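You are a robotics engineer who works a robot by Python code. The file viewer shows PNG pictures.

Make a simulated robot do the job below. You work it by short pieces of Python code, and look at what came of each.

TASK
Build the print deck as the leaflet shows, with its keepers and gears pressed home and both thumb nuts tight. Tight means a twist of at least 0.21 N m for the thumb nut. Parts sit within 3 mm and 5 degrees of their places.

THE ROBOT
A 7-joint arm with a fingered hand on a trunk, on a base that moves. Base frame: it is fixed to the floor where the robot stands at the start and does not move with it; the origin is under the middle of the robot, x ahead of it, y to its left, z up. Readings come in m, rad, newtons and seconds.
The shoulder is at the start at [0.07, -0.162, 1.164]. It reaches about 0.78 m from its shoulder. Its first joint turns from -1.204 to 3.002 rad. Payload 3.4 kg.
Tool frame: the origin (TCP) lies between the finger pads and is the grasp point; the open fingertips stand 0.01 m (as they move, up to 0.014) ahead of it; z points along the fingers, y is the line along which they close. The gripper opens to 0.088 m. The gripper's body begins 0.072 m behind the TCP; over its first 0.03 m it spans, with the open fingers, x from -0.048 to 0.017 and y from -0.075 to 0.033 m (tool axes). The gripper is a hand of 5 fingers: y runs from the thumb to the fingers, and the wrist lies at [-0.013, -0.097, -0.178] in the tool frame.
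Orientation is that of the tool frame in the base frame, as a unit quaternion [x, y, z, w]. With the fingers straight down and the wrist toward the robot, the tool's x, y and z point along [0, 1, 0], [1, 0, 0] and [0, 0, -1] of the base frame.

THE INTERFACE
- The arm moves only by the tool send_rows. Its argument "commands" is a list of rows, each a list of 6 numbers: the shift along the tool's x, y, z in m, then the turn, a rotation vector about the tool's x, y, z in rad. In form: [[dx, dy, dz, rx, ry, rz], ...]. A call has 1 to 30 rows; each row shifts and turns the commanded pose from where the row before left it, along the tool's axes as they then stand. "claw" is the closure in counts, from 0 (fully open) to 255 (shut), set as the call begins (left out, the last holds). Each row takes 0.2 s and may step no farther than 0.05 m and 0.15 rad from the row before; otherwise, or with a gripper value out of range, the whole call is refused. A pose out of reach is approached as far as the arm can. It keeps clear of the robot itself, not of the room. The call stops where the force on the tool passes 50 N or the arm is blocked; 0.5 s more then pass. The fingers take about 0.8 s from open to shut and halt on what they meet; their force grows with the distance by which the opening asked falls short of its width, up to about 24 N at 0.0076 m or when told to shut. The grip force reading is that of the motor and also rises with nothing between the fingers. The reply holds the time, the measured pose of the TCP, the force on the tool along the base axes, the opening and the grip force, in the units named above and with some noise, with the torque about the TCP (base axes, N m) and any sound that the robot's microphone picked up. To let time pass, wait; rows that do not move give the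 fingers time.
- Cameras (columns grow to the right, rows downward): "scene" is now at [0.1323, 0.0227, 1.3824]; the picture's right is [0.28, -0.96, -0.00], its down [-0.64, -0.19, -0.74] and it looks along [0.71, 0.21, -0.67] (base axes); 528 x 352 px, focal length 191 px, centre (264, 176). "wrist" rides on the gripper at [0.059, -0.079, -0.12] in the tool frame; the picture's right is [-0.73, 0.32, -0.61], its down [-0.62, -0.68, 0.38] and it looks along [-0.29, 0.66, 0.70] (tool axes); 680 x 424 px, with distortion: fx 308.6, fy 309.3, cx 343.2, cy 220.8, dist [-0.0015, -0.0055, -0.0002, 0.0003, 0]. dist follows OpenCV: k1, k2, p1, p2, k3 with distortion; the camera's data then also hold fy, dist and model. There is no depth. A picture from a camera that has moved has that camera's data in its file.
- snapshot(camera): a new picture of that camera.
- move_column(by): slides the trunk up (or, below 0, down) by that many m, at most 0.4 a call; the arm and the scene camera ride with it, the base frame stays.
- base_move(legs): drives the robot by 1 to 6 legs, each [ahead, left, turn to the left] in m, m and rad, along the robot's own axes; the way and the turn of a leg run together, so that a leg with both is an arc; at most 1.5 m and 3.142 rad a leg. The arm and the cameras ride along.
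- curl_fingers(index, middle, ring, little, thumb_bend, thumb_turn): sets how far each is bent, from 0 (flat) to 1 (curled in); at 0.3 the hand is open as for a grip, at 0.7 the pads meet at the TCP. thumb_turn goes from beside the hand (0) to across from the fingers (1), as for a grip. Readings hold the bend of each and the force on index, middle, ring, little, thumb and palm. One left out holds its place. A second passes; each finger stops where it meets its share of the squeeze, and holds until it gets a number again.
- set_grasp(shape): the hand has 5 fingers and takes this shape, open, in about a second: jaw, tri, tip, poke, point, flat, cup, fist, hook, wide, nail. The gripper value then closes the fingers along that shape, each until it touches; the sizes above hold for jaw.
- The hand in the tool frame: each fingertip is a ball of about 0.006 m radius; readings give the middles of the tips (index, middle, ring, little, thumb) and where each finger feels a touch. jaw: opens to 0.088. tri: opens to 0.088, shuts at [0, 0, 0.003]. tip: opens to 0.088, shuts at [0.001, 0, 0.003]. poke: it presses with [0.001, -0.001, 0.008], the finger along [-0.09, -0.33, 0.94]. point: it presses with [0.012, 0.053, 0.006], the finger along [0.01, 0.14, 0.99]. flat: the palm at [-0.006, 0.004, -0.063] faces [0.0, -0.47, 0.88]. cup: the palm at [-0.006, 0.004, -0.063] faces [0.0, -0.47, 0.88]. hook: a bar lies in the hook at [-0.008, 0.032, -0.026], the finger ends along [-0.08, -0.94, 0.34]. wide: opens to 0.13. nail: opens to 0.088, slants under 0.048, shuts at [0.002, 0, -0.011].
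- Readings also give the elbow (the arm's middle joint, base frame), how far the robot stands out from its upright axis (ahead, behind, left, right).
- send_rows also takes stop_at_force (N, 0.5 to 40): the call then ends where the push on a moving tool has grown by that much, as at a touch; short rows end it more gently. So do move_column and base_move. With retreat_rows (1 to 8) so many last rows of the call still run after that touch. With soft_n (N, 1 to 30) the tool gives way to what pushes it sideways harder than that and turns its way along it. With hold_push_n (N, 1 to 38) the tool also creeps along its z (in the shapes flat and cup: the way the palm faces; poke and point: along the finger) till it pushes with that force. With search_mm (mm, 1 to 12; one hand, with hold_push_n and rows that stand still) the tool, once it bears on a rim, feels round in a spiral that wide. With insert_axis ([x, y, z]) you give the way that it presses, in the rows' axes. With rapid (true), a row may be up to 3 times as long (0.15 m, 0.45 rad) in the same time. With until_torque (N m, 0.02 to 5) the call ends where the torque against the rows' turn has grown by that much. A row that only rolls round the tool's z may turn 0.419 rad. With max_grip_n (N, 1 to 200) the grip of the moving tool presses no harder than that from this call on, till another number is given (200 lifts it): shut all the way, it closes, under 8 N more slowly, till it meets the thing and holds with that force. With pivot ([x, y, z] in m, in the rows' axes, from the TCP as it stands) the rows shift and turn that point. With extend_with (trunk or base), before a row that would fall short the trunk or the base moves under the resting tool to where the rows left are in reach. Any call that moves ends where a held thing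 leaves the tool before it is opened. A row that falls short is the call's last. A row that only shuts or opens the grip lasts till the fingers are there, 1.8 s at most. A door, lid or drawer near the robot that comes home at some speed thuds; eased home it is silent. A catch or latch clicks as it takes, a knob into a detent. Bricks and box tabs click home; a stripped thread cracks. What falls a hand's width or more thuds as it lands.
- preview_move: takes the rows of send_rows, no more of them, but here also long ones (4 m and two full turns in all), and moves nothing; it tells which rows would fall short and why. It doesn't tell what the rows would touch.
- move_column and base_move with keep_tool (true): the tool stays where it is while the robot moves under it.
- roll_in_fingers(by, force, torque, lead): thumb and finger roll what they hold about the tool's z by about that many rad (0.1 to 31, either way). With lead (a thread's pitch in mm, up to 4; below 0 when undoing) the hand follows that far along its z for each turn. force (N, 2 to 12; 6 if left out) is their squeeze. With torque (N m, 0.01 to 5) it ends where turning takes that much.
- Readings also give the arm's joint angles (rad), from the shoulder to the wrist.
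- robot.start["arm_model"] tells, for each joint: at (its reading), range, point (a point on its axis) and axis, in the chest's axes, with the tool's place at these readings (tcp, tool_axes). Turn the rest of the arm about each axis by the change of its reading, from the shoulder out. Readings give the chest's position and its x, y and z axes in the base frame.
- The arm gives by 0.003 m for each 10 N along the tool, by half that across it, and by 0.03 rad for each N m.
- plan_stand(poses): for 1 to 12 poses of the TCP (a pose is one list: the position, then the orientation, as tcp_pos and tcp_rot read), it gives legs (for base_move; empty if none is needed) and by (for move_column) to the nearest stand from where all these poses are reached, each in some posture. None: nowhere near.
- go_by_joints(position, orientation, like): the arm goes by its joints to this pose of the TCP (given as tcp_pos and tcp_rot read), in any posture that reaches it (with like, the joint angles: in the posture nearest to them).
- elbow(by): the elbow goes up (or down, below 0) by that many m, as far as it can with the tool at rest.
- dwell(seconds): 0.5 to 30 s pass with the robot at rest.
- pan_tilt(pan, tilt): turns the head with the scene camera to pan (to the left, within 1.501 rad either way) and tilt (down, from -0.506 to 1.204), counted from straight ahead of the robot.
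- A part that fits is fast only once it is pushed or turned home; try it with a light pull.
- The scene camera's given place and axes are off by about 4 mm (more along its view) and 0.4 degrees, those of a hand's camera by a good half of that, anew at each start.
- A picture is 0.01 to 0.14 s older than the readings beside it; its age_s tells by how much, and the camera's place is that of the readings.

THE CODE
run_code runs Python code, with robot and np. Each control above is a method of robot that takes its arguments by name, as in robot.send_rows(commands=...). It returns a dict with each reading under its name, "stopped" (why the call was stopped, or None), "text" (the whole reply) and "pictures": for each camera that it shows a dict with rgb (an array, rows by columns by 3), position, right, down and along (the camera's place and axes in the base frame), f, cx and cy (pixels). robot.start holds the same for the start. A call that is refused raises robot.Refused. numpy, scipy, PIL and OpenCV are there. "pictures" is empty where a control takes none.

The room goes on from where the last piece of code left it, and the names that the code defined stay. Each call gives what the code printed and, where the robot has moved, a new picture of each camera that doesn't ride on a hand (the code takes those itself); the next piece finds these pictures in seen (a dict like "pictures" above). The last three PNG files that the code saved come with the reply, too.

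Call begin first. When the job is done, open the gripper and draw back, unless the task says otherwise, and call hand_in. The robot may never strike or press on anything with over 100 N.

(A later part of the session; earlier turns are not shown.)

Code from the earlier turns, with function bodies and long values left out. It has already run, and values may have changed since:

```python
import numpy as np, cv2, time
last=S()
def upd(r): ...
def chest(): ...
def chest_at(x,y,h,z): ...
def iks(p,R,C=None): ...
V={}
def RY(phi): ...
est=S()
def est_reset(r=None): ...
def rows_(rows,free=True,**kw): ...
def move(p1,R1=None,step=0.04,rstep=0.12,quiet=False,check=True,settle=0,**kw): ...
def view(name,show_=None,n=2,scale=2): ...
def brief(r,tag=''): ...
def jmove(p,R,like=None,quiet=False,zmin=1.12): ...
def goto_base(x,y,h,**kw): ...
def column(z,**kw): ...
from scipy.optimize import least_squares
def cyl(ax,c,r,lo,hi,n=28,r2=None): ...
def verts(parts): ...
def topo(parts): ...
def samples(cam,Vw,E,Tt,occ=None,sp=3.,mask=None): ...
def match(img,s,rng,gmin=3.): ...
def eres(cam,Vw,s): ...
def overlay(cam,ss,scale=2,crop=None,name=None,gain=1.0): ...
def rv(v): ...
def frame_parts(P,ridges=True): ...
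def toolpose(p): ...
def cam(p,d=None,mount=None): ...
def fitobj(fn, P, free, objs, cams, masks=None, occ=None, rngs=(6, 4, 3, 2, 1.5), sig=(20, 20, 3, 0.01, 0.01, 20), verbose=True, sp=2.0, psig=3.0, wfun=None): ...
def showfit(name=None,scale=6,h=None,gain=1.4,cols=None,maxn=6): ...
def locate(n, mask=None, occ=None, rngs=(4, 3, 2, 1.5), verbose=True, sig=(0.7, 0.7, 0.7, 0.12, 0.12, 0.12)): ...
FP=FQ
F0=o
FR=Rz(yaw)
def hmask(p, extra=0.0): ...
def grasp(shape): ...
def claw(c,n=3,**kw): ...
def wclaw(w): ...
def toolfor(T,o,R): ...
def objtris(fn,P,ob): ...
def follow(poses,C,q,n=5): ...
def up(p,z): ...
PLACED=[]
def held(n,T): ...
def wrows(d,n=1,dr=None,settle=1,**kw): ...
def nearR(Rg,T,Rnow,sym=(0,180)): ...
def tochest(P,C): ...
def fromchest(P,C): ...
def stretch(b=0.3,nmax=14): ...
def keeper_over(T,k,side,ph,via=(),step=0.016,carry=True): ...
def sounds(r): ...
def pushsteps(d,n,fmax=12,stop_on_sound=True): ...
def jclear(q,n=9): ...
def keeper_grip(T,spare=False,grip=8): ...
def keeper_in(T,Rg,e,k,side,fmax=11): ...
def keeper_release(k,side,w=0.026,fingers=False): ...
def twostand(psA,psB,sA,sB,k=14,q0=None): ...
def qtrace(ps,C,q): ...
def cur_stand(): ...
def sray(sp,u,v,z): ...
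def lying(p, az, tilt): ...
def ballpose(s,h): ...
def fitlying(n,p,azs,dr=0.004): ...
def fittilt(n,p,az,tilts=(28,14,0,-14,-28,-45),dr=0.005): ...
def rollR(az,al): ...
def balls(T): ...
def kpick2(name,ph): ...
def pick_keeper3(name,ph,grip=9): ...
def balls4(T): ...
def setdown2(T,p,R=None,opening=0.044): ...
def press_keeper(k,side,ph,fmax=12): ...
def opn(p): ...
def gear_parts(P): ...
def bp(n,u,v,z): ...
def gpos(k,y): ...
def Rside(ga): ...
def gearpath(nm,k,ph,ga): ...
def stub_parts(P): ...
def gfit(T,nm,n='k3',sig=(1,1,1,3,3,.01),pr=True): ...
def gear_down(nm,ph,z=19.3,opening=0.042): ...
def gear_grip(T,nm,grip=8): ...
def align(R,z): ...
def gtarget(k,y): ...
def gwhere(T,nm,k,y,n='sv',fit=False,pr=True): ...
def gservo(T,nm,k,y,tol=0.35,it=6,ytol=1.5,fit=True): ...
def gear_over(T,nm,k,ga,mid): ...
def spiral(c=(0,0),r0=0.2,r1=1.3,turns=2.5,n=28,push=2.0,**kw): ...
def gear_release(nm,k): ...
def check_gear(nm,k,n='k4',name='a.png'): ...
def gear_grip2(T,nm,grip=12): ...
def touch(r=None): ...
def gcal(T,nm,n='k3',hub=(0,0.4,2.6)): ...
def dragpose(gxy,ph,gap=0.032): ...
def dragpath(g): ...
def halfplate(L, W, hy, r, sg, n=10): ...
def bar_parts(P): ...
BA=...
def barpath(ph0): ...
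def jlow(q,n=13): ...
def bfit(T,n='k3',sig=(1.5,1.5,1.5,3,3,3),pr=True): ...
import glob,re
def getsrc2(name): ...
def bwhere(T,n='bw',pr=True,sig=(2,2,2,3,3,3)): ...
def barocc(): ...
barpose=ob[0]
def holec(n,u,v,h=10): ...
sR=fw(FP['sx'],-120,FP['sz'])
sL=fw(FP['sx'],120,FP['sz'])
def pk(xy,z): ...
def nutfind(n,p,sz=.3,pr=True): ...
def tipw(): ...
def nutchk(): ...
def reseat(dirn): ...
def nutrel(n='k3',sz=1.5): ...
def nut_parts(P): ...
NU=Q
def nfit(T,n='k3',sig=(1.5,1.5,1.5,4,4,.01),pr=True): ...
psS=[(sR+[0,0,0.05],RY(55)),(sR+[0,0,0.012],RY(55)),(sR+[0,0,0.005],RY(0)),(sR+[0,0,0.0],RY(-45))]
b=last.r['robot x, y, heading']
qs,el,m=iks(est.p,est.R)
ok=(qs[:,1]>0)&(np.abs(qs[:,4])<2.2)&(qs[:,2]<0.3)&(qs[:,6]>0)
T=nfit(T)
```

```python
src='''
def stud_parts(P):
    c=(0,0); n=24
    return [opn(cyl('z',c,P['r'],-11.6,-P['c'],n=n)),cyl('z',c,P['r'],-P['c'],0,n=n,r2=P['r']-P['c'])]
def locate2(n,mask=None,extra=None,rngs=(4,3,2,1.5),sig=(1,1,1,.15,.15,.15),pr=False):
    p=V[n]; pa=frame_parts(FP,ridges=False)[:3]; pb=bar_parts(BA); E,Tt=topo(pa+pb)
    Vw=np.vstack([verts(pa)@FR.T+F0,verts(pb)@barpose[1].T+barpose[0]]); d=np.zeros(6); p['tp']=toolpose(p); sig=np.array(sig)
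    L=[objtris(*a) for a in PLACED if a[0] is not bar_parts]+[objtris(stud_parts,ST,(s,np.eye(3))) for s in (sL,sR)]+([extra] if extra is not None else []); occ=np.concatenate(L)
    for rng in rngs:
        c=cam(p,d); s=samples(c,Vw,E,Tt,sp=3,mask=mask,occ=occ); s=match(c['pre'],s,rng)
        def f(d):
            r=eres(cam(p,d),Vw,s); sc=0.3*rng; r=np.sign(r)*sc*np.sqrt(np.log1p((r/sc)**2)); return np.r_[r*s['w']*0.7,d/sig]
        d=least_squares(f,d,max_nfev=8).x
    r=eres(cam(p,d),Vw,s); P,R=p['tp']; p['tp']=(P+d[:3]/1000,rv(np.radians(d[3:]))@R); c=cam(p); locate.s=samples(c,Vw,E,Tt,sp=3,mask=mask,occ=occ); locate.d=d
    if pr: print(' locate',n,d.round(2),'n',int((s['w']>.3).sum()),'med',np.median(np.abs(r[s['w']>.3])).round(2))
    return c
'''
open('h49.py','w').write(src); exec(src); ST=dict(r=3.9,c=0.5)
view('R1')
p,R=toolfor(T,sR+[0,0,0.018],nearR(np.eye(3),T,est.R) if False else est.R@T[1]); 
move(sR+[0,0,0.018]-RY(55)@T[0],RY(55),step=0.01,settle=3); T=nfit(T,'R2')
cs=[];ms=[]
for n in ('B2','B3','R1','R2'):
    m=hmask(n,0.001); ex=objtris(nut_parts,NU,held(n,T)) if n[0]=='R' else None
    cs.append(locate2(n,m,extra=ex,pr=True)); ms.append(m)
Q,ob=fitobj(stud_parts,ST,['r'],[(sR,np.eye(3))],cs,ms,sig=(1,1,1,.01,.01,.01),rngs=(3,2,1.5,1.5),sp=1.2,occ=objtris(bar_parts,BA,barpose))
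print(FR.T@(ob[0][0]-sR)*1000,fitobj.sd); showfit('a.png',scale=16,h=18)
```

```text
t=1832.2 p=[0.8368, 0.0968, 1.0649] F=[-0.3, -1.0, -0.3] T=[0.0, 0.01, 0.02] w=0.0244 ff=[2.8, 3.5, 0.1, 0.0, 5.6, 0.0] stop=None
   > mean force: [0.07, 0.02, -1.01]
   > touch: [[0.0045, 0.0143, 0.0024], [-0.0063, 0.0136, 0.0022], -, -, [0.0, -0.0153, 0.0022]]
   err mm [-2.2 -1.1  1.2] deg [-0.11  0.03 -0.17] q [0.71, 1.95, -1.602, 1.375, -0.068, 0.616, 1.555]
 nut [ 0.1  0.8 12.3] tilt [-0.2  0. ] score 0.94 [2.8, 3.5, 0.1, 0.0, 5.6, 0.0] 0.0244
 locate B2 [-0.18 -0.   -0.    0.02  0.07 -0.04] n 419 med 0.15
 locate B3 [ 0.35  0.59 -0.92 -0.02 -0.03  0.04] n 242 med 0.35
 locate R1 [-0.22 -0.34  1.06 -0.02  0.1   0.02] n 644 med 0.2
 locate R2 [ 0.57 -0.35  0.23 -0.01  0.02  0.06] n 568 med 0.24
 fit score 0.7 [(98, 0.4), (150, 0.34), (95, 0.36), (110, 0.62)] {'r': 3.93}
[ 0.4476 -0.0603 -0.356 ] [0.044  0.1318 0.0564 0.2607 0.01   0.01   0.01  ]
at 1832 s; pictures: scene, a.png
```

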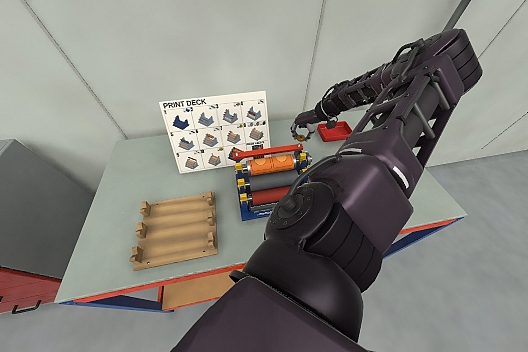

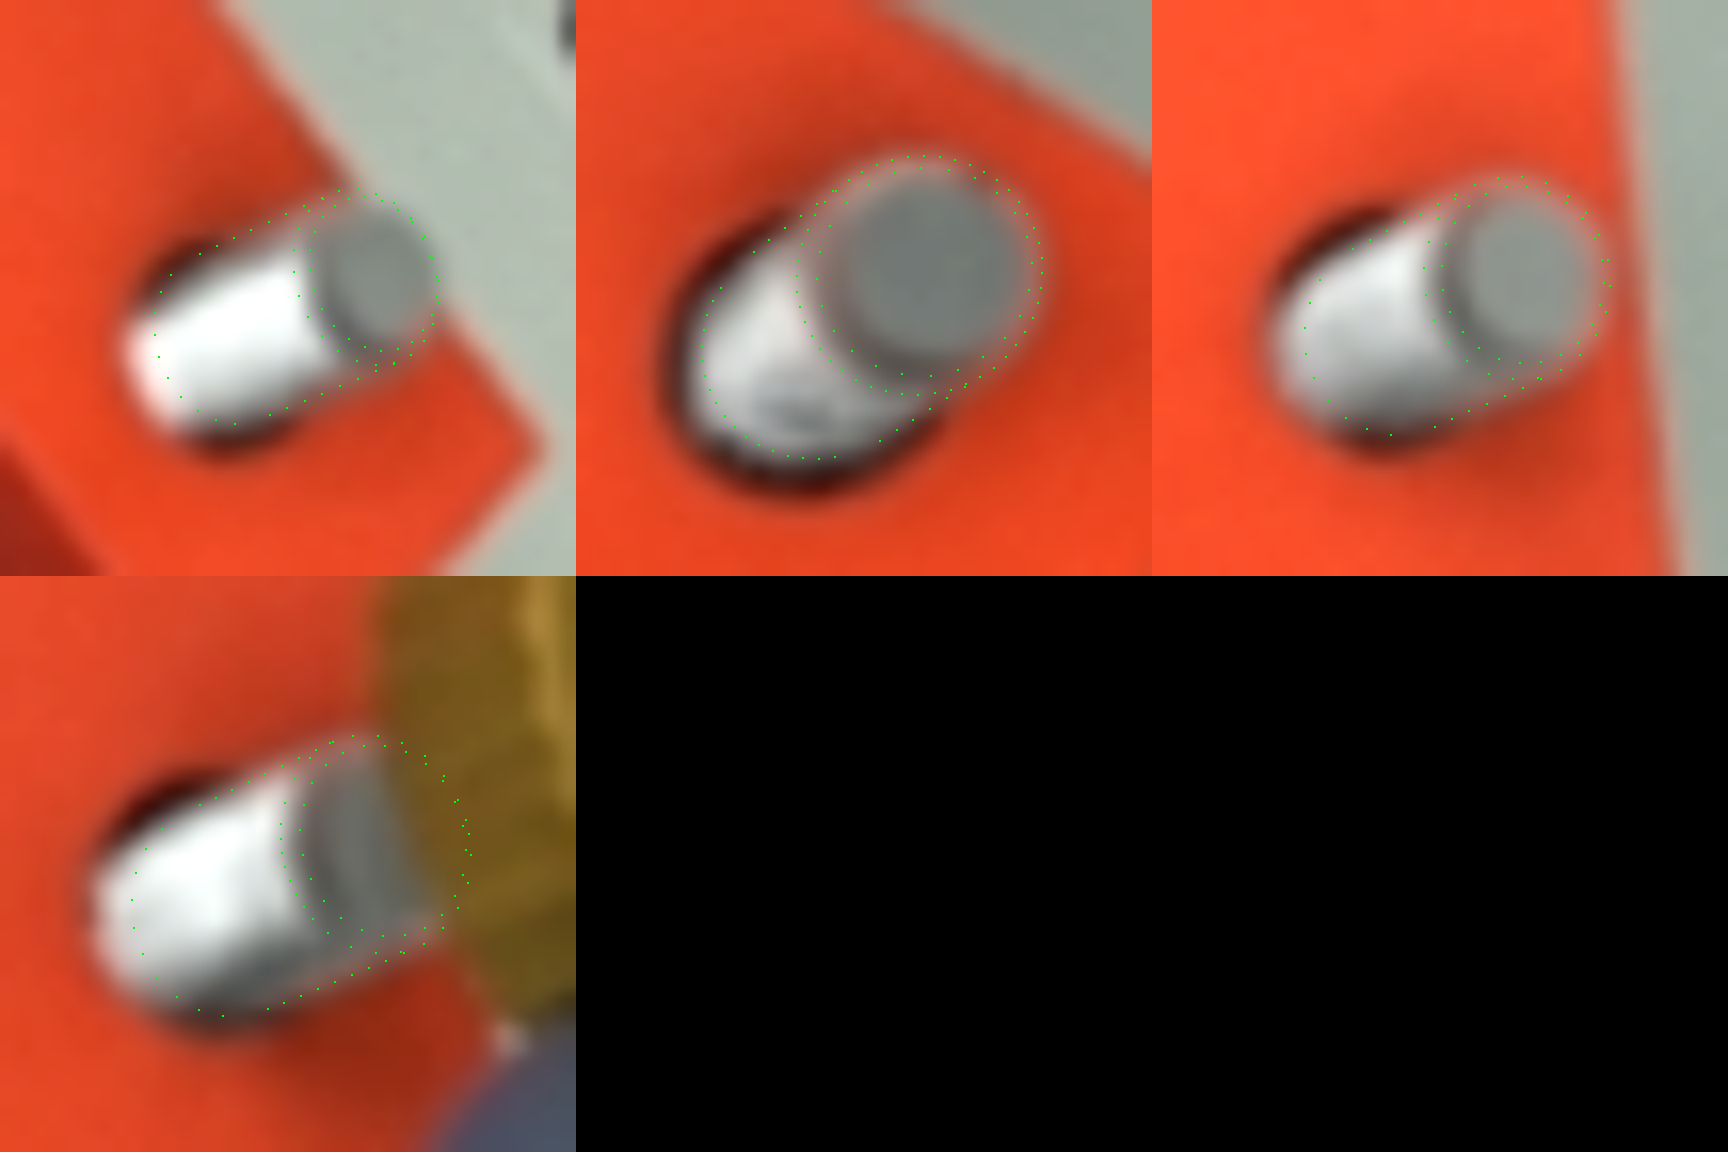

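```python
sR=ob[0][0]; ST=dict(r=3.93,c=0.8)
src='''
def nwhere(T,s,n='nw',pr=True):
    T=nfit(T,n,pr=False); sc=fitobj.score; nwhere.SS=fitobj.SS
    c=locate2(n,hmask(n,0.001),extra=objtris(nut_parts,NU,held(n,T))); nwhere.c=c
    o,R=held(n,T); e=(o-s)*1000; tl=np.degrees(np.arcsin(R[:2,2]))
    if pr: print(' off',e.round(2),'tilt',tl.round(1),'sc',round(sc,2),'T',(T[0]*1000).round(1),'loc',locate.d[:3].round(1),'F',last.r.get('mean force') or last.r['contact_force'],last.r['finger forces'])
    return T,e,tl
def nservo(T,s,z,it=5,tol=0.3):
    for i in range(it):
        T,e,tl=nwhere(T,s)
        if (np.abs(e[:2]).max()<tol and abs(e[2]-z)<1) or i==it-1: break
        if np.linalg.norm(last.r['contact_force'])>3.5: print('TOUCHING'); break
        g=0.85 if np.abs(e[:2]).max()>0.8 else 0.7
        d=np.r_[-g*e[:2],z-e[2]]; wrows(d,n=int(max(1,np.ceil(np.linalg.norm(d)/6))),settle=2)
    return T,e,tl
'''
open('h50.py','w').write(src); exec(src)
T,e,tl=nservo(T,sR,6,it=3); T,e,tl=nservo(T,sR,2.5)
overlay(nwhere.c,[locate.s,nwhere.SS[0][2]],5,crop=(200,200,420,380),name='a.png')
```

```text
off [-0.41 -1.35 19.29] tilt [0.3 0.1] sc 0.95 T [ 0.1  0.9 12.4] loc [ 0.6 -0.3  0.2] F [0.07, 0.02, -1.01] [2.8, 3.5, 0.1, 0.0, 5.6, 0.0]
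 off [-0.11 -0.16  5.4 ] tilt [-0.4  0.6] sc 0.95 T [ 0.2  0.6 12.2] loc [ 0.2 -0.5  0.1] F [0.46, -0.09, -0.71] [2.9, 3.8, 0.1, 0.0, 5.8, 0.0]
 off [-0.12 -0.12  5.42] tilt [-0.4  0.5] sc 0.95 T [ 0.2  0.6 12.2] loc [ 0.2 -0.4  0.1] F [0.46, -0.09, -0.71] [2.9, 3.8, 0.1, 0.0, 5.8, 0.0]
 off [0.85 0.61 3.19] tilt [-0.2  0.8] sc 0.95 T [ 0.2  0.5 12.1] loc [-0.2  0.3  0.1] F [0.01, -0.09, -0.65] [2.9, 3.9, 0.0, 0.0, 5.8, 0.0]
 off [-0.49 -0.14  2.37] tilt [-0.3  0.4] sc 0.92 T [ 0.3  0.7 12.2] loc [-0.1 -0.   0.1] F [0.11, 0.08, -0.3] [3.0, 3.4, 0.0, 0.0, 5.7, 0.1]
 off [-0.87 -0.    2.47] tilt [-0.8  0.5] sc 0.9 T [ 0.7  0.5 12.1] loc [-0.3 -0.  -0. ] F [-0.07, 0.14, -0.5] [3.0, 3.1, 0.0, 0.1, 5.5, 0.0]
 off [ 0.36 -0.52  2.64] tilt [-0.8  0.5] sc 0.95 T [ 0.3  0.5 12.1] loc [-0.8  0.1  0.3] F [0.16, 0.06, -0.78] [2.9, 3.9, 0.0, 0.0, 5.9, 0.0]
at 1836 s; pictures: scene, a.png
```

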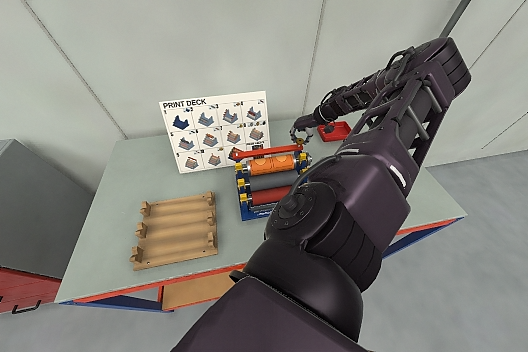

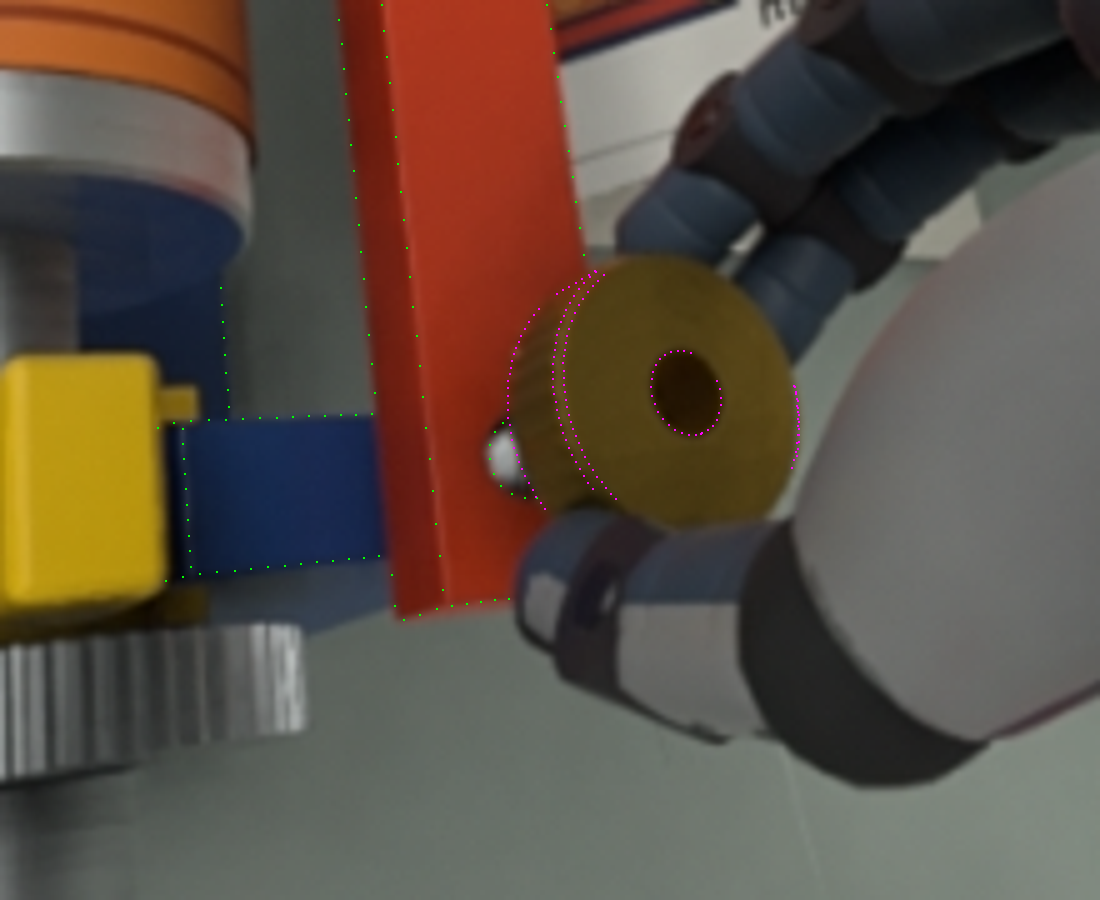

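```python
for i in range(9):
    wrows(np.r_[-0.6*e[:2],-1.0],n=1,settle=3); T,e,tl=nwhere(T,sR); sounds(last.r)
    if last.r['mean force'][2]>1.2: break
```

```text
off [-0.61  0.36  1.91] tilt [-0.7  0.6] sc 0.92 T [ 0.3  0.4 12.1] loc [-0.5  0.2  0.4] F [-0.12, 0.37, -0.98] [3.0, 3.9, 0.1, 0.0, 5.9, 0.0]
 off [0.13 0.07 1.14] tilt [-0.7  0.8] sc 0.94 T [ 0.3  0.4 12.1] loc [-0.5 -0.1  0.2] F [-0.22, -0.03, -0.6] [2.9, 3.7, 0.0, 0.1, 5.9, 0.0]
 off [ 0.34 -0.04 -0.2 ] tilt [-1.   0.3] sc 0.92 T [ 0.1  0.8 12.4] loc [-0.7 -0.1  0.1] F [0.32, -0.12, -0.34] [3.1, 3.8, 0.0, 0.0, 6.0, 0.0]
 off [ 0.23  0.03 -1.13] tilt [-1.1  0.1] sc 0.96 T [ 0.3  0.9 12.4] loc [-0.4 -0.3  0.6] F [0.3, -0.13, -0.72] [3.1, 3.8, 0.0, 0.1, 6.0, 0.1]
 off [-0.14 -0.13 -2.68] tilt [-0.9  0. ] sc 0.97 T [ 0.4  0.7 12.2] loc [-0.1 -0.2  0.1] F [-0.14, 0.26, -0.53] [3.1, 3.7, 0.0, 0.0, 6.0, 0.0]
 off [-0.12 -0.47 -3.59] tilt [-0.9  0.6] sc 0.95 T [ 0.3  0.6 12.3] loc [-0.6 -0.1  0.1] F [0.08, 0.15, -0.68] [3.1, 3.7, 0.1, 0.1, 6.2, 0.0]
 off [-0.01  0.35 -4.44] tilt [-0.9  0.5] sc 0.95 T [ 0.3  0.6 12.2] loc [-0.6  0.3  0.2] F [0.25, 0.04, -0.92] [2.9, 3.8, 0.0, 0.1, 6.0, 0.1]
 off [-0.08  0.12 -5.6 ] tilt [-0.3 -0.3] sc 0.97 T [ 0.4  1.  12.5] loc [-0.3 -0.3  0.3] F [0.18, -0.44, -0.78] [2.5, 2.7, 0.0, 0.0, 5.5, 0.0]
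 off [ 0.06  0.13 -5.78] tilt [-0.3 -0.2] sc 0.96 T [ 0.7  1.  12.4] loc [ 0.  -0.4  0.6] F [-1.31, 0.18, 0.12] [3.1, 2.3, 0.1, 0.0, 5.6, 0.1]
at 1844 s; pictures: scene
```

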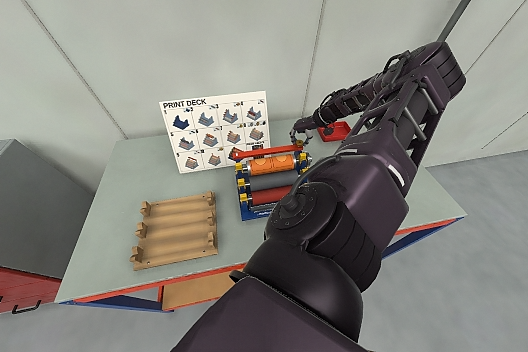

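```python
wrows([0.3,0,-0.8],n=1,settle=3); T,e,tl=nwhere(T,sR)
rows=[[0,0,0,0,0,0.087]]*10
print(robot.preview_move(commands=rows*2)['text'][:300])
r=rows_(rows+[[0]*6]*2,hold_push_n=2.5); brief(r); print(r['text']); T,e,tl=nwhere(T,sR)
overlay(nwhere.c,[locate.s,nwhere.SS[0][2]],5,crop=(200,200,420,380),name='a.png')
```

```text
off [ 0.11  0.15 -5.86] tilt [-0.5 -0.2] sc 0.95 T [ 0.5  1.1 12. ] loc [-0.3 -0.2  0.6] F [-0.24, 0.78, 2.59] [3.1, 2.8, 0.0, 0.0, 5.6, 0.1]
every row is in reach
fingertips at the last pose, as now bent (base frame): [[0.859, 0.091, 1.034], [0.847, 0.081, 1.035], [0.822, 0.086, 1.093], [0.815, 0.08, 1.097], [0.827, 0.112, 1.036]]
 t=1848.2 p=[0.8383, 0.0971, 1.0392] F=[-1.7, -0.1, 2.6] T=[-0.02, 0.02, 0.01] w=0.0226 ff=[3.4, 2.5, 0.0, 0.0, 6.5, 0.1] stop=None
   > mean force: [-2.11, -0.02, 1.62]
   > touch: [[0.0059, 0.0141, 0.0034], [-0.0057, 0.0121, 0.0033], -, -, [0.0002, -0.0156, 0.0019]]
clock: 1848.2
tcp_pos: [0.8383, 0.0971, 1.0392]
tcp_rot: [0.671, 0.741, -0.001, 0.003]
contact_force: [-1.7, -0.1, 2.6]
mean force: [-2.11, -0.02, 1.62]
torque: [-0.02, 0.02, 0.01]
gripper_width: 0.0226
finger_force: 6.1
shape: tri
bend: [0.59, 0.6, 1.0, 1.0, 0.58, 1.0]
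finger forces: [3.4, 2.5, 0.0, 0.0, 6.5, 0.1]
fingertips: [[0.0068, 0.0171, 0.0035], [-0.0069, 0.0161, 0.0029], [-0.0206, -0.0038, -0.0547], [-0.0308, -0.0052, -0.0593], [0.0005, -0.02, 0.0019]]
touch: [[0.0059, 0.0141, 0.0034], [-0.0057, 0.0121, 0.0033], -, -, [0.0002, -0.0156, 0.0019]]
joint angles: [0.485, 1.984, -1.496, 1.742, 0.344, -0.216, 1.906]
elbow: [0.5914, 0.0355, 1.4242]
joints allow a turn about the tool's z of: [1.571, -1.571]
trunk travel left (down, up): [-0.824, 0.116]
robot x, y, heading: [0.2204, 0.3022, 0.883]
stands out: [0.273, 0.261, 0.261, 0.659]
chest position: [0.2208, 0.3007, 1.3381]
chest axes: [[0.6339, 0.7734, 0.0009], [-0.7734, 0.6339, 0.0021], [0.001, -0.002, 1.0]]
head pan, tilt: [-1.056, 0.916]
 off [-0.29 -0.08 -5.39] tilt [-0.2  0.1] sc 0.96 T [ 0.8 -0.3 11.5] loc [ 1.1  0.9 -0. ] F [-2.11, -0.02, 1.62] [3.4, 2.5, 0.0, 0.0, 6.5, 0.1]
at 1848 s; pictures: scene, a.png
```

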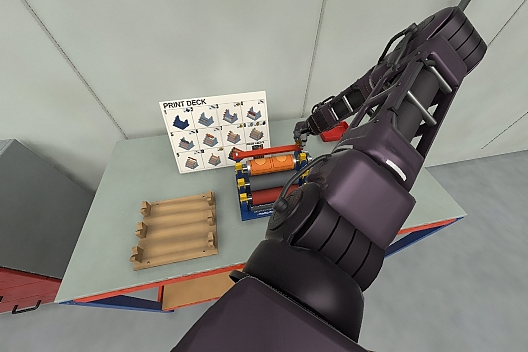

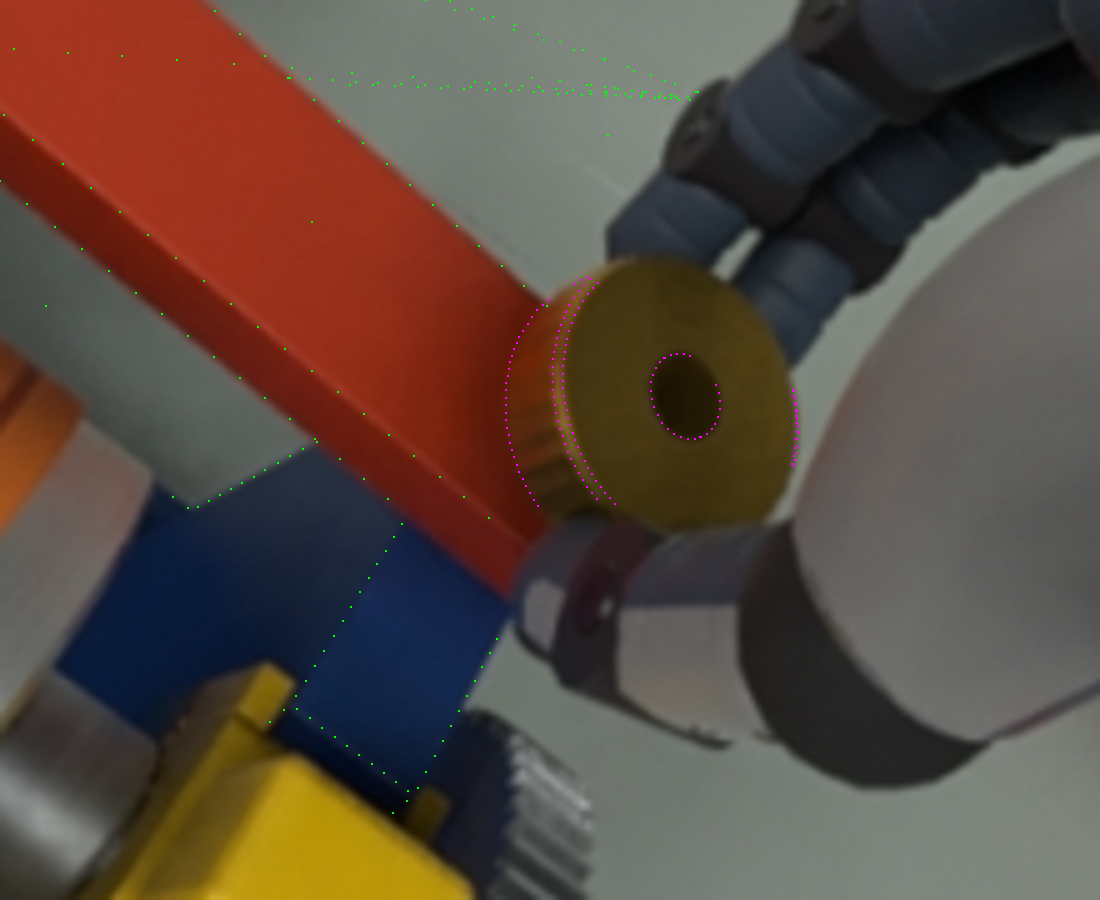

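```python
wrows([-0.9,0,0],n=1,settle=2); print(last.r['mean force'])
r=rows_(rows+[[0]*6]*2,hold_push_n=2.5); brief(r); T,e,tl=nwhere(T,sR)
for i in range(3):
    F=np.array(last.r['mean force']); r=wrows([F[0]*0.25,F[1]*0.25,0.8],n=1,settle=3); T,e,tl=nwhere(T,sR); print(r['tcp_pos'])
    if r['mean force'][2]<-2: break
print(r['joint angles'])
```

```text
[-0.75, 0.26, 3.47]
 t=1851.4 p=[0.8393, 0.0978, 1.0373] F=[-2.8, 0.6, 1.3] T=[0.01, 0.0, 0.02] w=0.0257 ff=[3.0, 2.5, 0.0, 0.1, 6.7, 0.0] stop=None
   > mean force: [-2.39, 0.41, 1.96]
   > touch: [[0.0047, 0.0145, 0.0029], [-0.0062, 0.0132, 0.0028], -, -, [0.0007, -0.0145, 0.0021]]
 off [-0.39 -0.49 -6.22] tilt [ 0.1 -0.1] sc 0.95 T [ 0.7 -0.3 10.9] loc [-0.4 -0.5  0.2] F [-2.39, 0.41, 1.96] [3.0, 2.5, 0.0, 0.1, 6.7, 0.0]
 off [-0.56 -0.43 -6.15] tilt [ 0.1 -0. ] sc 0.88 T [ 0.8 -0.  11. ] loc [-0.4 -0.7  0.2] F [-0.79, 0.07, 1.0] [3.3, 2.8, 0.1, 0.0, 6.0, 0.0]
[0.839, 0.0978, 1.0373]
 off [-0.61 -0.29 -6.01] tilt [ 0.1 -0. ] sc 0.91 T [ 0.8  0.4 11.2] loc [-0.2 -0.5  0. ] F [-0.73, -1.42, -0.15] [3.5, 3.4, 0.0, 0.0, 5.6, 0.0]
[0.8374, 0.0982, 1.038]
 off [-0.54 -0.24 -5.86] tilt [ 0.1 -0. ] sc 0.91 T [ 0.7  0.1 11.3] loc [ 0.1 -0.3 -0.3] F [-2.05, -0.5, -1.41] [2.5, 2.5, 0.1, 0.0, 5.9, 0.0]
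[0.8377, 0.0981, 1.0382]
[0.417, 1.88, -1.227, 1.808, 0.899, -0.955, 2.15]
at 1854 s; pictures: scene
```

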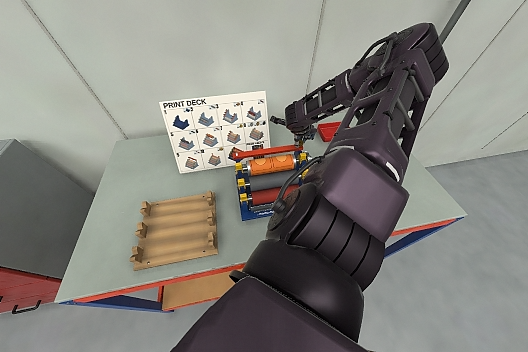

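```python
wrows([-0.6,0,-0.3],n=1,settle=1)
r=claw(wclaw(0.042),n=4,max_grip_n=200); brief(r)
wrows([0,0,32],n=4,settle=1)
move(sR+[0,0,0.04],RY(25),rstep=0.1,settle=1)
r=grasp('tip'); r=claw(wclaw(0.042),n=5); print(np.array(r['fingertips'])*1000)
src='''
def nuton(s,z0,n='no',pr=True):
    view(n); m=hmask(n,0.001)
    c=locate2(n,m,extra=objtris(nut_parts,NU,(s+[0,0,z0/1000],np.eye(3))))
    _,ob=fitobj(nut_parts,NU,[],[(s+[0,0,z0/1000],np.eye(3))],[c],[m],sig=(.15,.15,4,.01,.01,.01),rngs=(6,4,3,2,1.5),sp=1.5,verbose=False,occ=objtris(bar_parts,BA,barpose))
    z=(ob[0][0][2]-s[2])*1000; P,R=V[n]['tp']; t=R.T@(ob[0][0]+[0,0,0.0097]-P)*1000
    if pr: print(' nut z',round(z,2),'disc in tool',t.round(1),'sc',round(fitobj.score,2),'loc',locate.d[:3].round(1),'F',last.r['contact_force'])
    return z,t
'''
open('h51.py','w').write(src); exec(src)
z,t=nuton(sR,-6); view('k3','a.png'); showfit('b.png',scale=8)
```

```text
t=1856.6 p=[0.8375, 0.0982, 1.0383] F=[-0.3, 0.1, -0.1] T=[0.0, 0.01, -0.05] w=0.0417 ff=[0.1, 0.0, 0.1, 0.1, 0.0, 0.0] stop=None
   > mean force: [-0.17, 0.02, -0.36]
 t=1860.8 p=[0.8391, 0.0993, 1.0736] F=[-0.6, 0.2, -0.4] T=[-0.01, 0.02, -0.01] w=0.0417 ff=[0.0, 0.0, 0.1, 0.0, 0.0, 0.0] stop=None
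   err mm [-0.3  0.6  0.6] deg [0.06 0.1  0.32] q [0.412, 2.061, -1.459, 1.662, 0.483, 0.148, 1.527]
[[ -0.2  28.    2.5]
 [ -6.6  -3.3 -38.4]
 [-20.4  -6.  -46.2]
 [-30.8  -6.7 -52.3]
 [ -0.3 -28.5   3.3]]
 nut z -6.13 disc in tool [-0.4  0.2 36.6] sc 0.9 loc [-0.2 -0.  -0.1] F [0.0, -0.4, 0.4]
at 1864 s; pictures: scene, a.png, b.png
```

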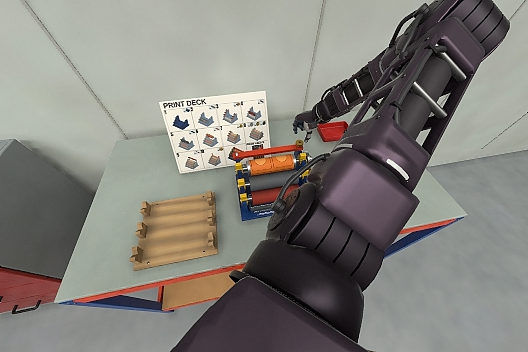

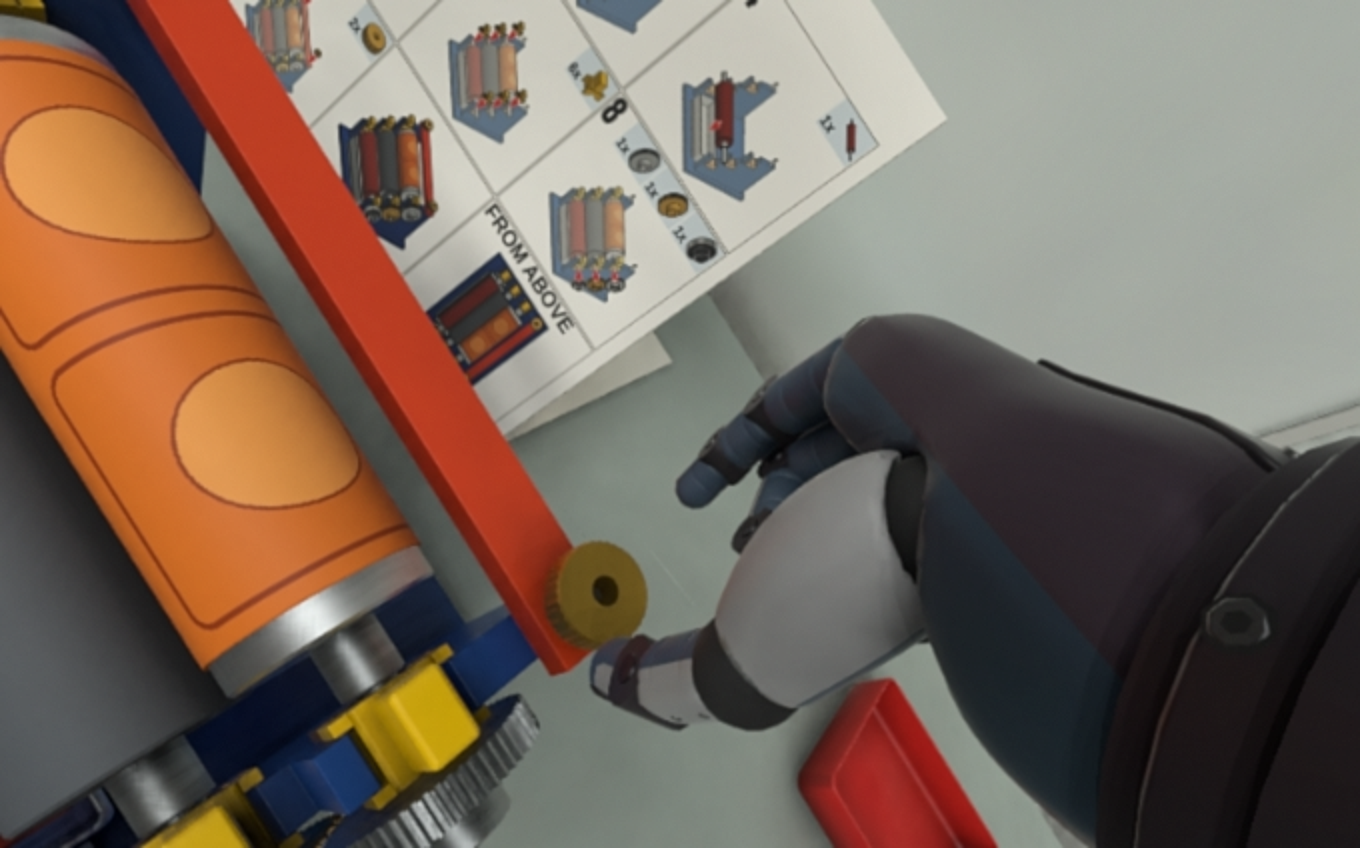

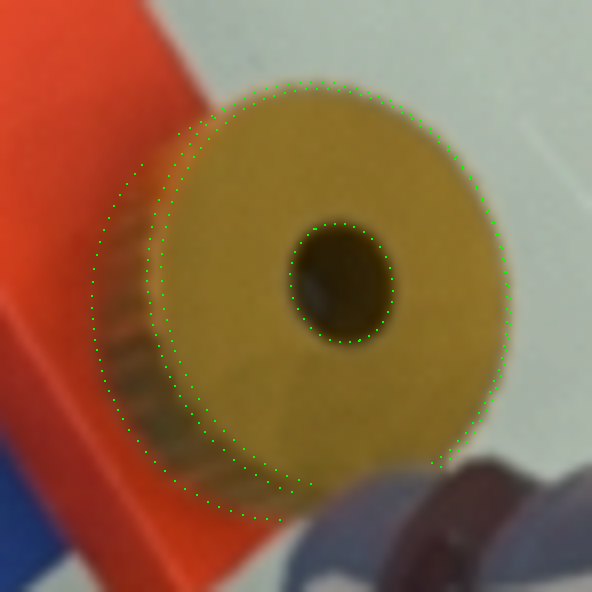

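```python
def ncenter(s,z,goal=(0.3,0.6,2.4),it=4,tol=0.5):
    for i in range(it):
        z,t=nuton(s,z); d=t-np.array(goal)
        if np.abs(d).max()<tol or i==it-1: break
        if abs(d[2])>12: d[2]-=6
        wrows(est.R@d*(1 if np.abs(d).max()>1.5 else 0.75),n=int(max(1,np.ceil(np.linalg.norm(d)/8))),settle=2)
    return z,t
z,t=ncenter(sR,z)
r=upd(robot.roll_in_fingers(by=6.28,force=6,torque=0.1,lead=1.25)); est_reset(r); print(r['text']); z,t=nuton(sR,z-1); view('k3','a.png')
```

```text
nut z -6.13 disc in tool [-0.4  0.2 36.6] sc 0.88 loc [-0.2 -0.  -0.1] F [0.0, -0.4, 0.4]
 nut z -6.05 disc in tool [ 1.6 -1.1  8.9] sc 0.87 loc [ 1.  -0.3 -0.1] F [0.4, -0.8, -0.9]
 nut z -6.1 disc in tool [0.2 1.2 2. ] sc 0.87 loc [ 0.  -0.2 -0.3] F [0.5, -0.1, 0.1]
 nut z -6.1 disc in tool [0.2 1.1 2. ] sc 0.87 loc [-0.2 -0.1 -0.4] F [0.3, 0.1, -0.5]
clock: 1889.1
tcp_pos: [0.8368, 0.0968, 1.038]
tcp_rot: [0.537, 0.844, -0.001, -0.001]
contact_force: [-0.1, -0.1, 0.2]
mean force: [0.3, 0.07, 0.05]
torque: [0.01, -0.01, 0.01]
gripper_width: 0.024
finger_force: 0.1
shape: tip
bend: [0.55, 0.96, 0.96, 0.98, 0.64, 1.0]
finger forces: [0.0, 0.1, 0.0, 0.0, 0.1, 0.0]
fingertips: [[0.0079, 0.022, 0.0037], [-0.0064, -0.0018, -0.0428], [-0.0202, -0.0061, -0.0484], [-0.0317, -0.0069, -0.0543], [-0.0069, -0.0213, 0.0035]]
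joint angles: [0.559, 1.972, -1.583, 1.618, 0.489, 0.105, 1.457]
elbow: [0.5871, 0.0297, 1.4177]
trunk travel left (down, up): [-0.824, 0.116]
robot x, y, heading: [0.2204, 0.3022, 0.883]
stands out: [0.277, 0.261, 0.261, 0.664]
chest position: [0.2228, 0.2998, 1.3391]
chest axes: [[0.6339, 0.7734, 0.0005], [-0.7734, 0.6339, 0.0028], [0.0018, -0.0022, 1.0]]
head pan, tilt: [-1.056, 0.916]
fingers rolled: 6.283
strokes: 10
 nut z -7.75 disc in tool [0.3 1.7 2.8] sc 0.89 loc [ 0.6  0.7 -0.3] F [-0.1, -0.1, 0.2]
at 1889 s; pictures: scene, a.png
```

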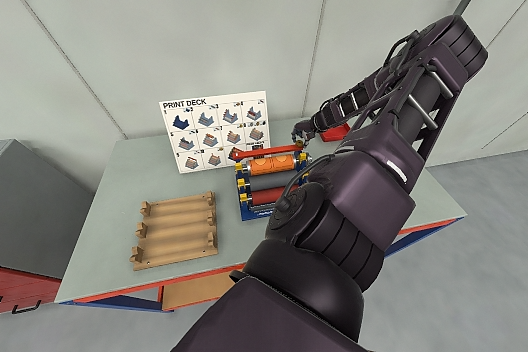

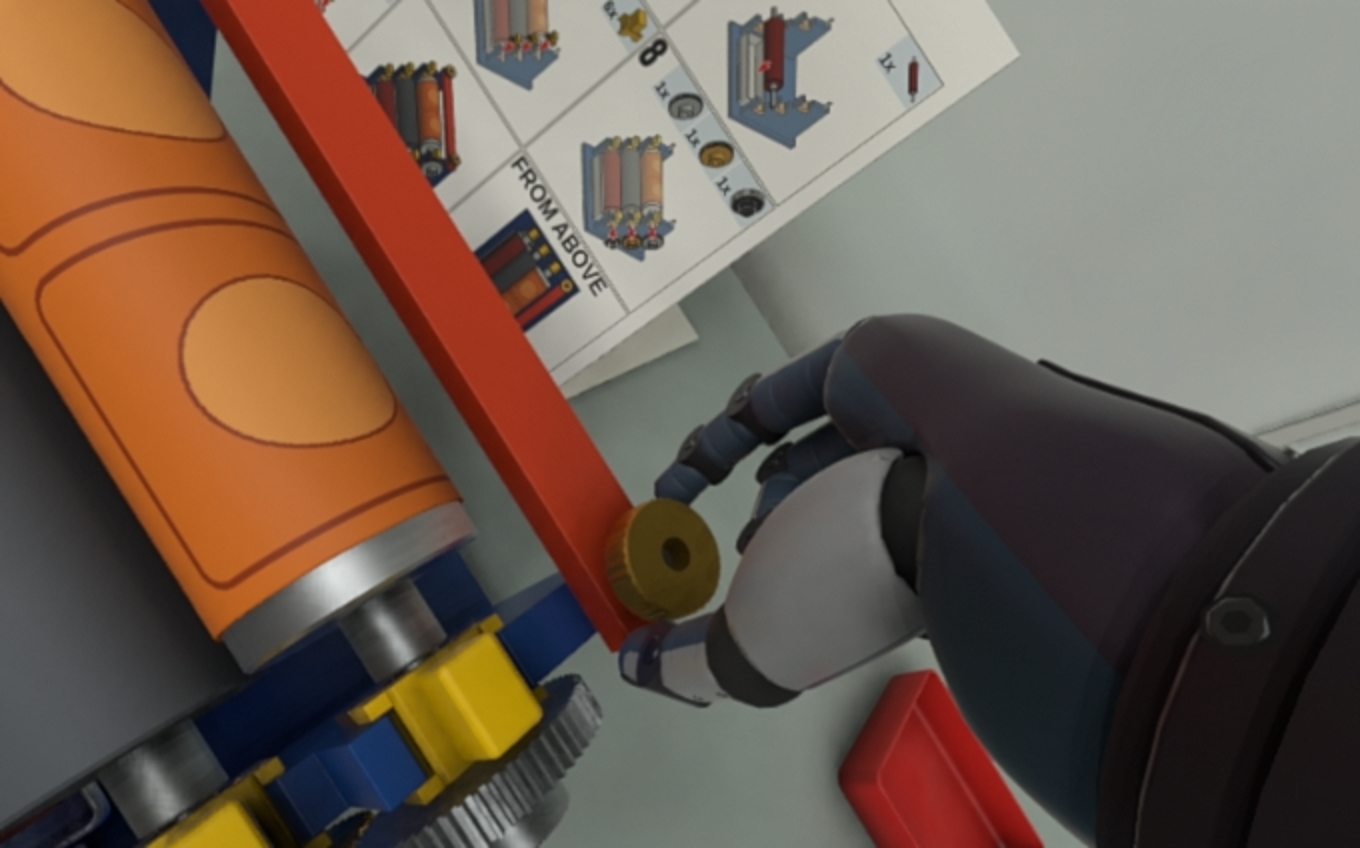

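```python
def rollinfo(r):
    t=r['text'].split('\n'); print([a for a in t if not re.match(r'(clock|tcp_rot|bend|finger forces|fingertips|joint|elbow|trunk|robot x|stands|chest|head|shape|finger_force)',a)])
r=upd(robot.roll_in_fingers(by=9.42,force=6,torque=0.1,lead=1.6)); est_reset(r); rollinfo(r); z,t=nuton(sR,z-2)
```

```text
['tcp_pos: [0.8382, 0.0983, 1.0355]', 'contact_force: [-0.7, 0.4, 0.6]', 'mean force: [0.16, 0.03, 0.06]', 'torque: [0.0, 0.01, -0.01]', 'gripper_width: 0.0318', 'fingers rolled: 9.425', 'strokes: 14']
 nut z -10.27 disc in tool [0.2 1.6 2.9] sc 0.88 loc [-0.2 -0.4 -0.1] F [-0.7, 0.4, 0.6]
at 1920 s; pictures: scene
```

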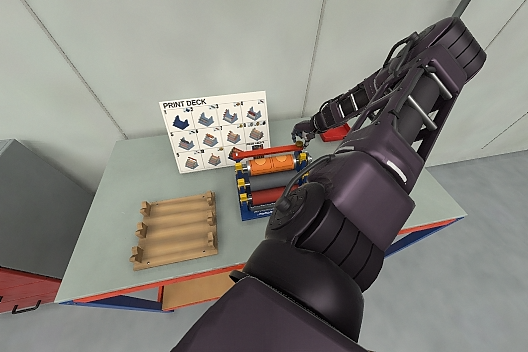

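```python
r=upd(robot.roll_in_fingers(by=7.0,force=6,torque=0.1,lead=1.6)); est_reset(r); rollinfo(r); z,t=nuton(sR,z-1); view('k3','a.png')
```

```text
['tcp_pos: [0.8391, 0.0975, 1.0349]', 'contact_force: [0.5, -0.1, 0.6]', 'mean force: [0.16, -0.55, 0.02]', 'torque: [0.02, 0.0, 0.0]', 'gripper_width: 0.0331', 'fingers rolled: 4.765', 'strokes: 9', 'stopped: the twist at the wrist rose to the torque asked for']
 nut z -10.7 disc in tool [ 0.7 -0.9  2. ] sc 0.87 loc [ 0.9 -0.3 -0.6] F [0.5, -0.1, 0.6]
at 1953 s; pictures: scene, a.png
```

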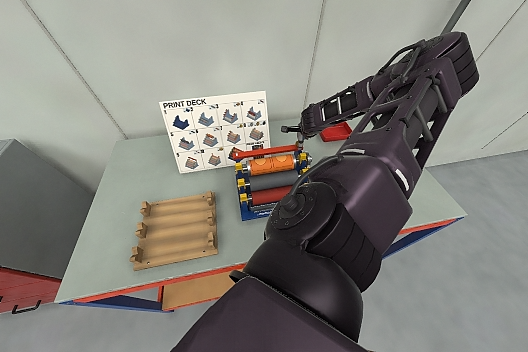

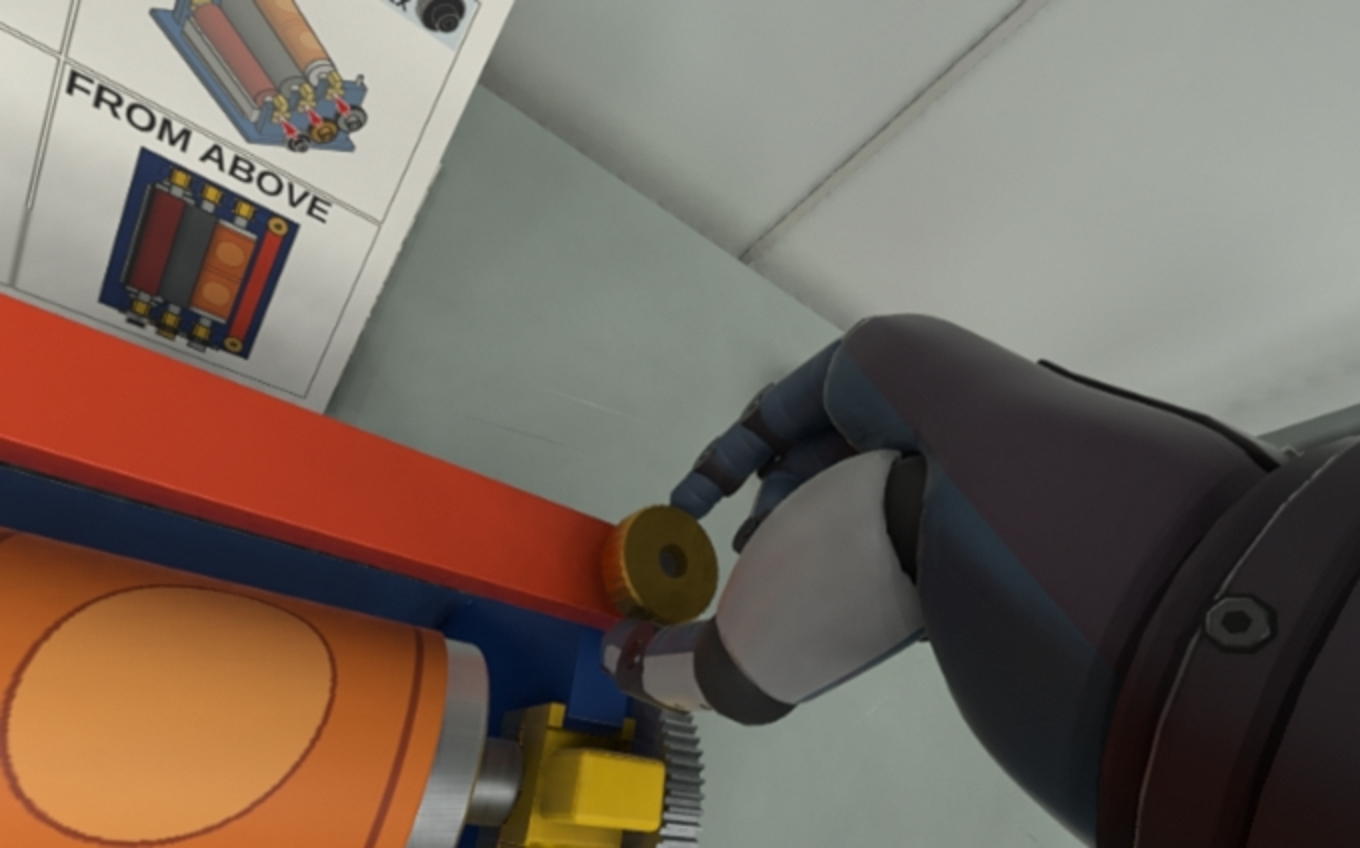

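```python
r=claw(wclaw(0.042),n=3); wrows([0,0,34],n=4,settle=1)
move(sR+[0,0,0.036],RY(35),rstep=0.1,settle=1,quiet=True)
r=grasp('tri'); r=claw(wclaw(0.042),n=5)
z,t=ncenter(sR,-11,goal=(0.4,0.6,2.3))
def tq(n=6):
    L=[];F=[]
    for i in range(n): r=rows_([[0]*6]); L.append(r['torque']); F.append(r['contact_force'])
    return np.mean(L,0),np.mean(F,0)
t0_,f0_=tq(10); print(t0_,f0_)
r=claw(255,n=6,max_grip_n=7); brief(r); r=claw(255,n=5,max_grip_n=16); brief(r); print(tq())
```

```text
nut z -10.84 disc in tool [ 1.   0.3 36.9] sc 0.91 loc [ 0.1 -0.1 -0. ] F [0.1, 0.0, 0.0]
 nut z -10.77 disc in tool [0.4 0.1 7.3] sc 0.87 loc [0.6 0.3 0.1] F [0.4, 0.7, -0.8]
 nut z -10.79 disc in tool [0.4 1.8 1.9] sc 0.89 loc [ 0.1 -0.4  0. ] F [-0.2, -0.2, -0.5]
 nut z -10.81 disc in tool [0.2 0.4 2.4] sc 0.88 loc [0.2 0.  0.2] F [-0.7, -0.2, 0.2]
[-0.005  0.006  0.012] [-0.    0.34 -0.22]
 t=1969.5 p=[0.839, 0.0985, 1.0345] F=[0.1, -0.1, 0.1] T=[-0.03, 0.01, -0.01] w=0.0245 ff=[3.8, 2.4, 0.1, 0.0, 5.6, 0.0] stop=None
   > mean force: [0.3, 0.22, -0.13]
   > touch: [[0.0066, 0.013, 0.0025], [-0.0058, 0.0136, 0.0032], -, -, [-0.0005, -0.0154, 0.0031]]
 t=1970.6 p=[0.8388, 0.0985, 1.0345] F=[0.0, 0.2, 0.4] T=[0.02, -0.05, -0.02] w=0.0205 ff=[8.5, 6.9, 0.0, 0.0, 15.4, 0.1] stop=None
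   > mean force: [0.0, 0.14, 0.01]
   > touch: [[0.0056, 0.0129, 0.0042], [-0.0062, 0.0128, 0.0037], -, -, [0.0, -0.0155, 0.0018]]
(array([ 0.0183, -0.03  , -0.0117]), array([-0.4833,  0.4   , -0.    ]))
at 1973 s; pictures: scene
```

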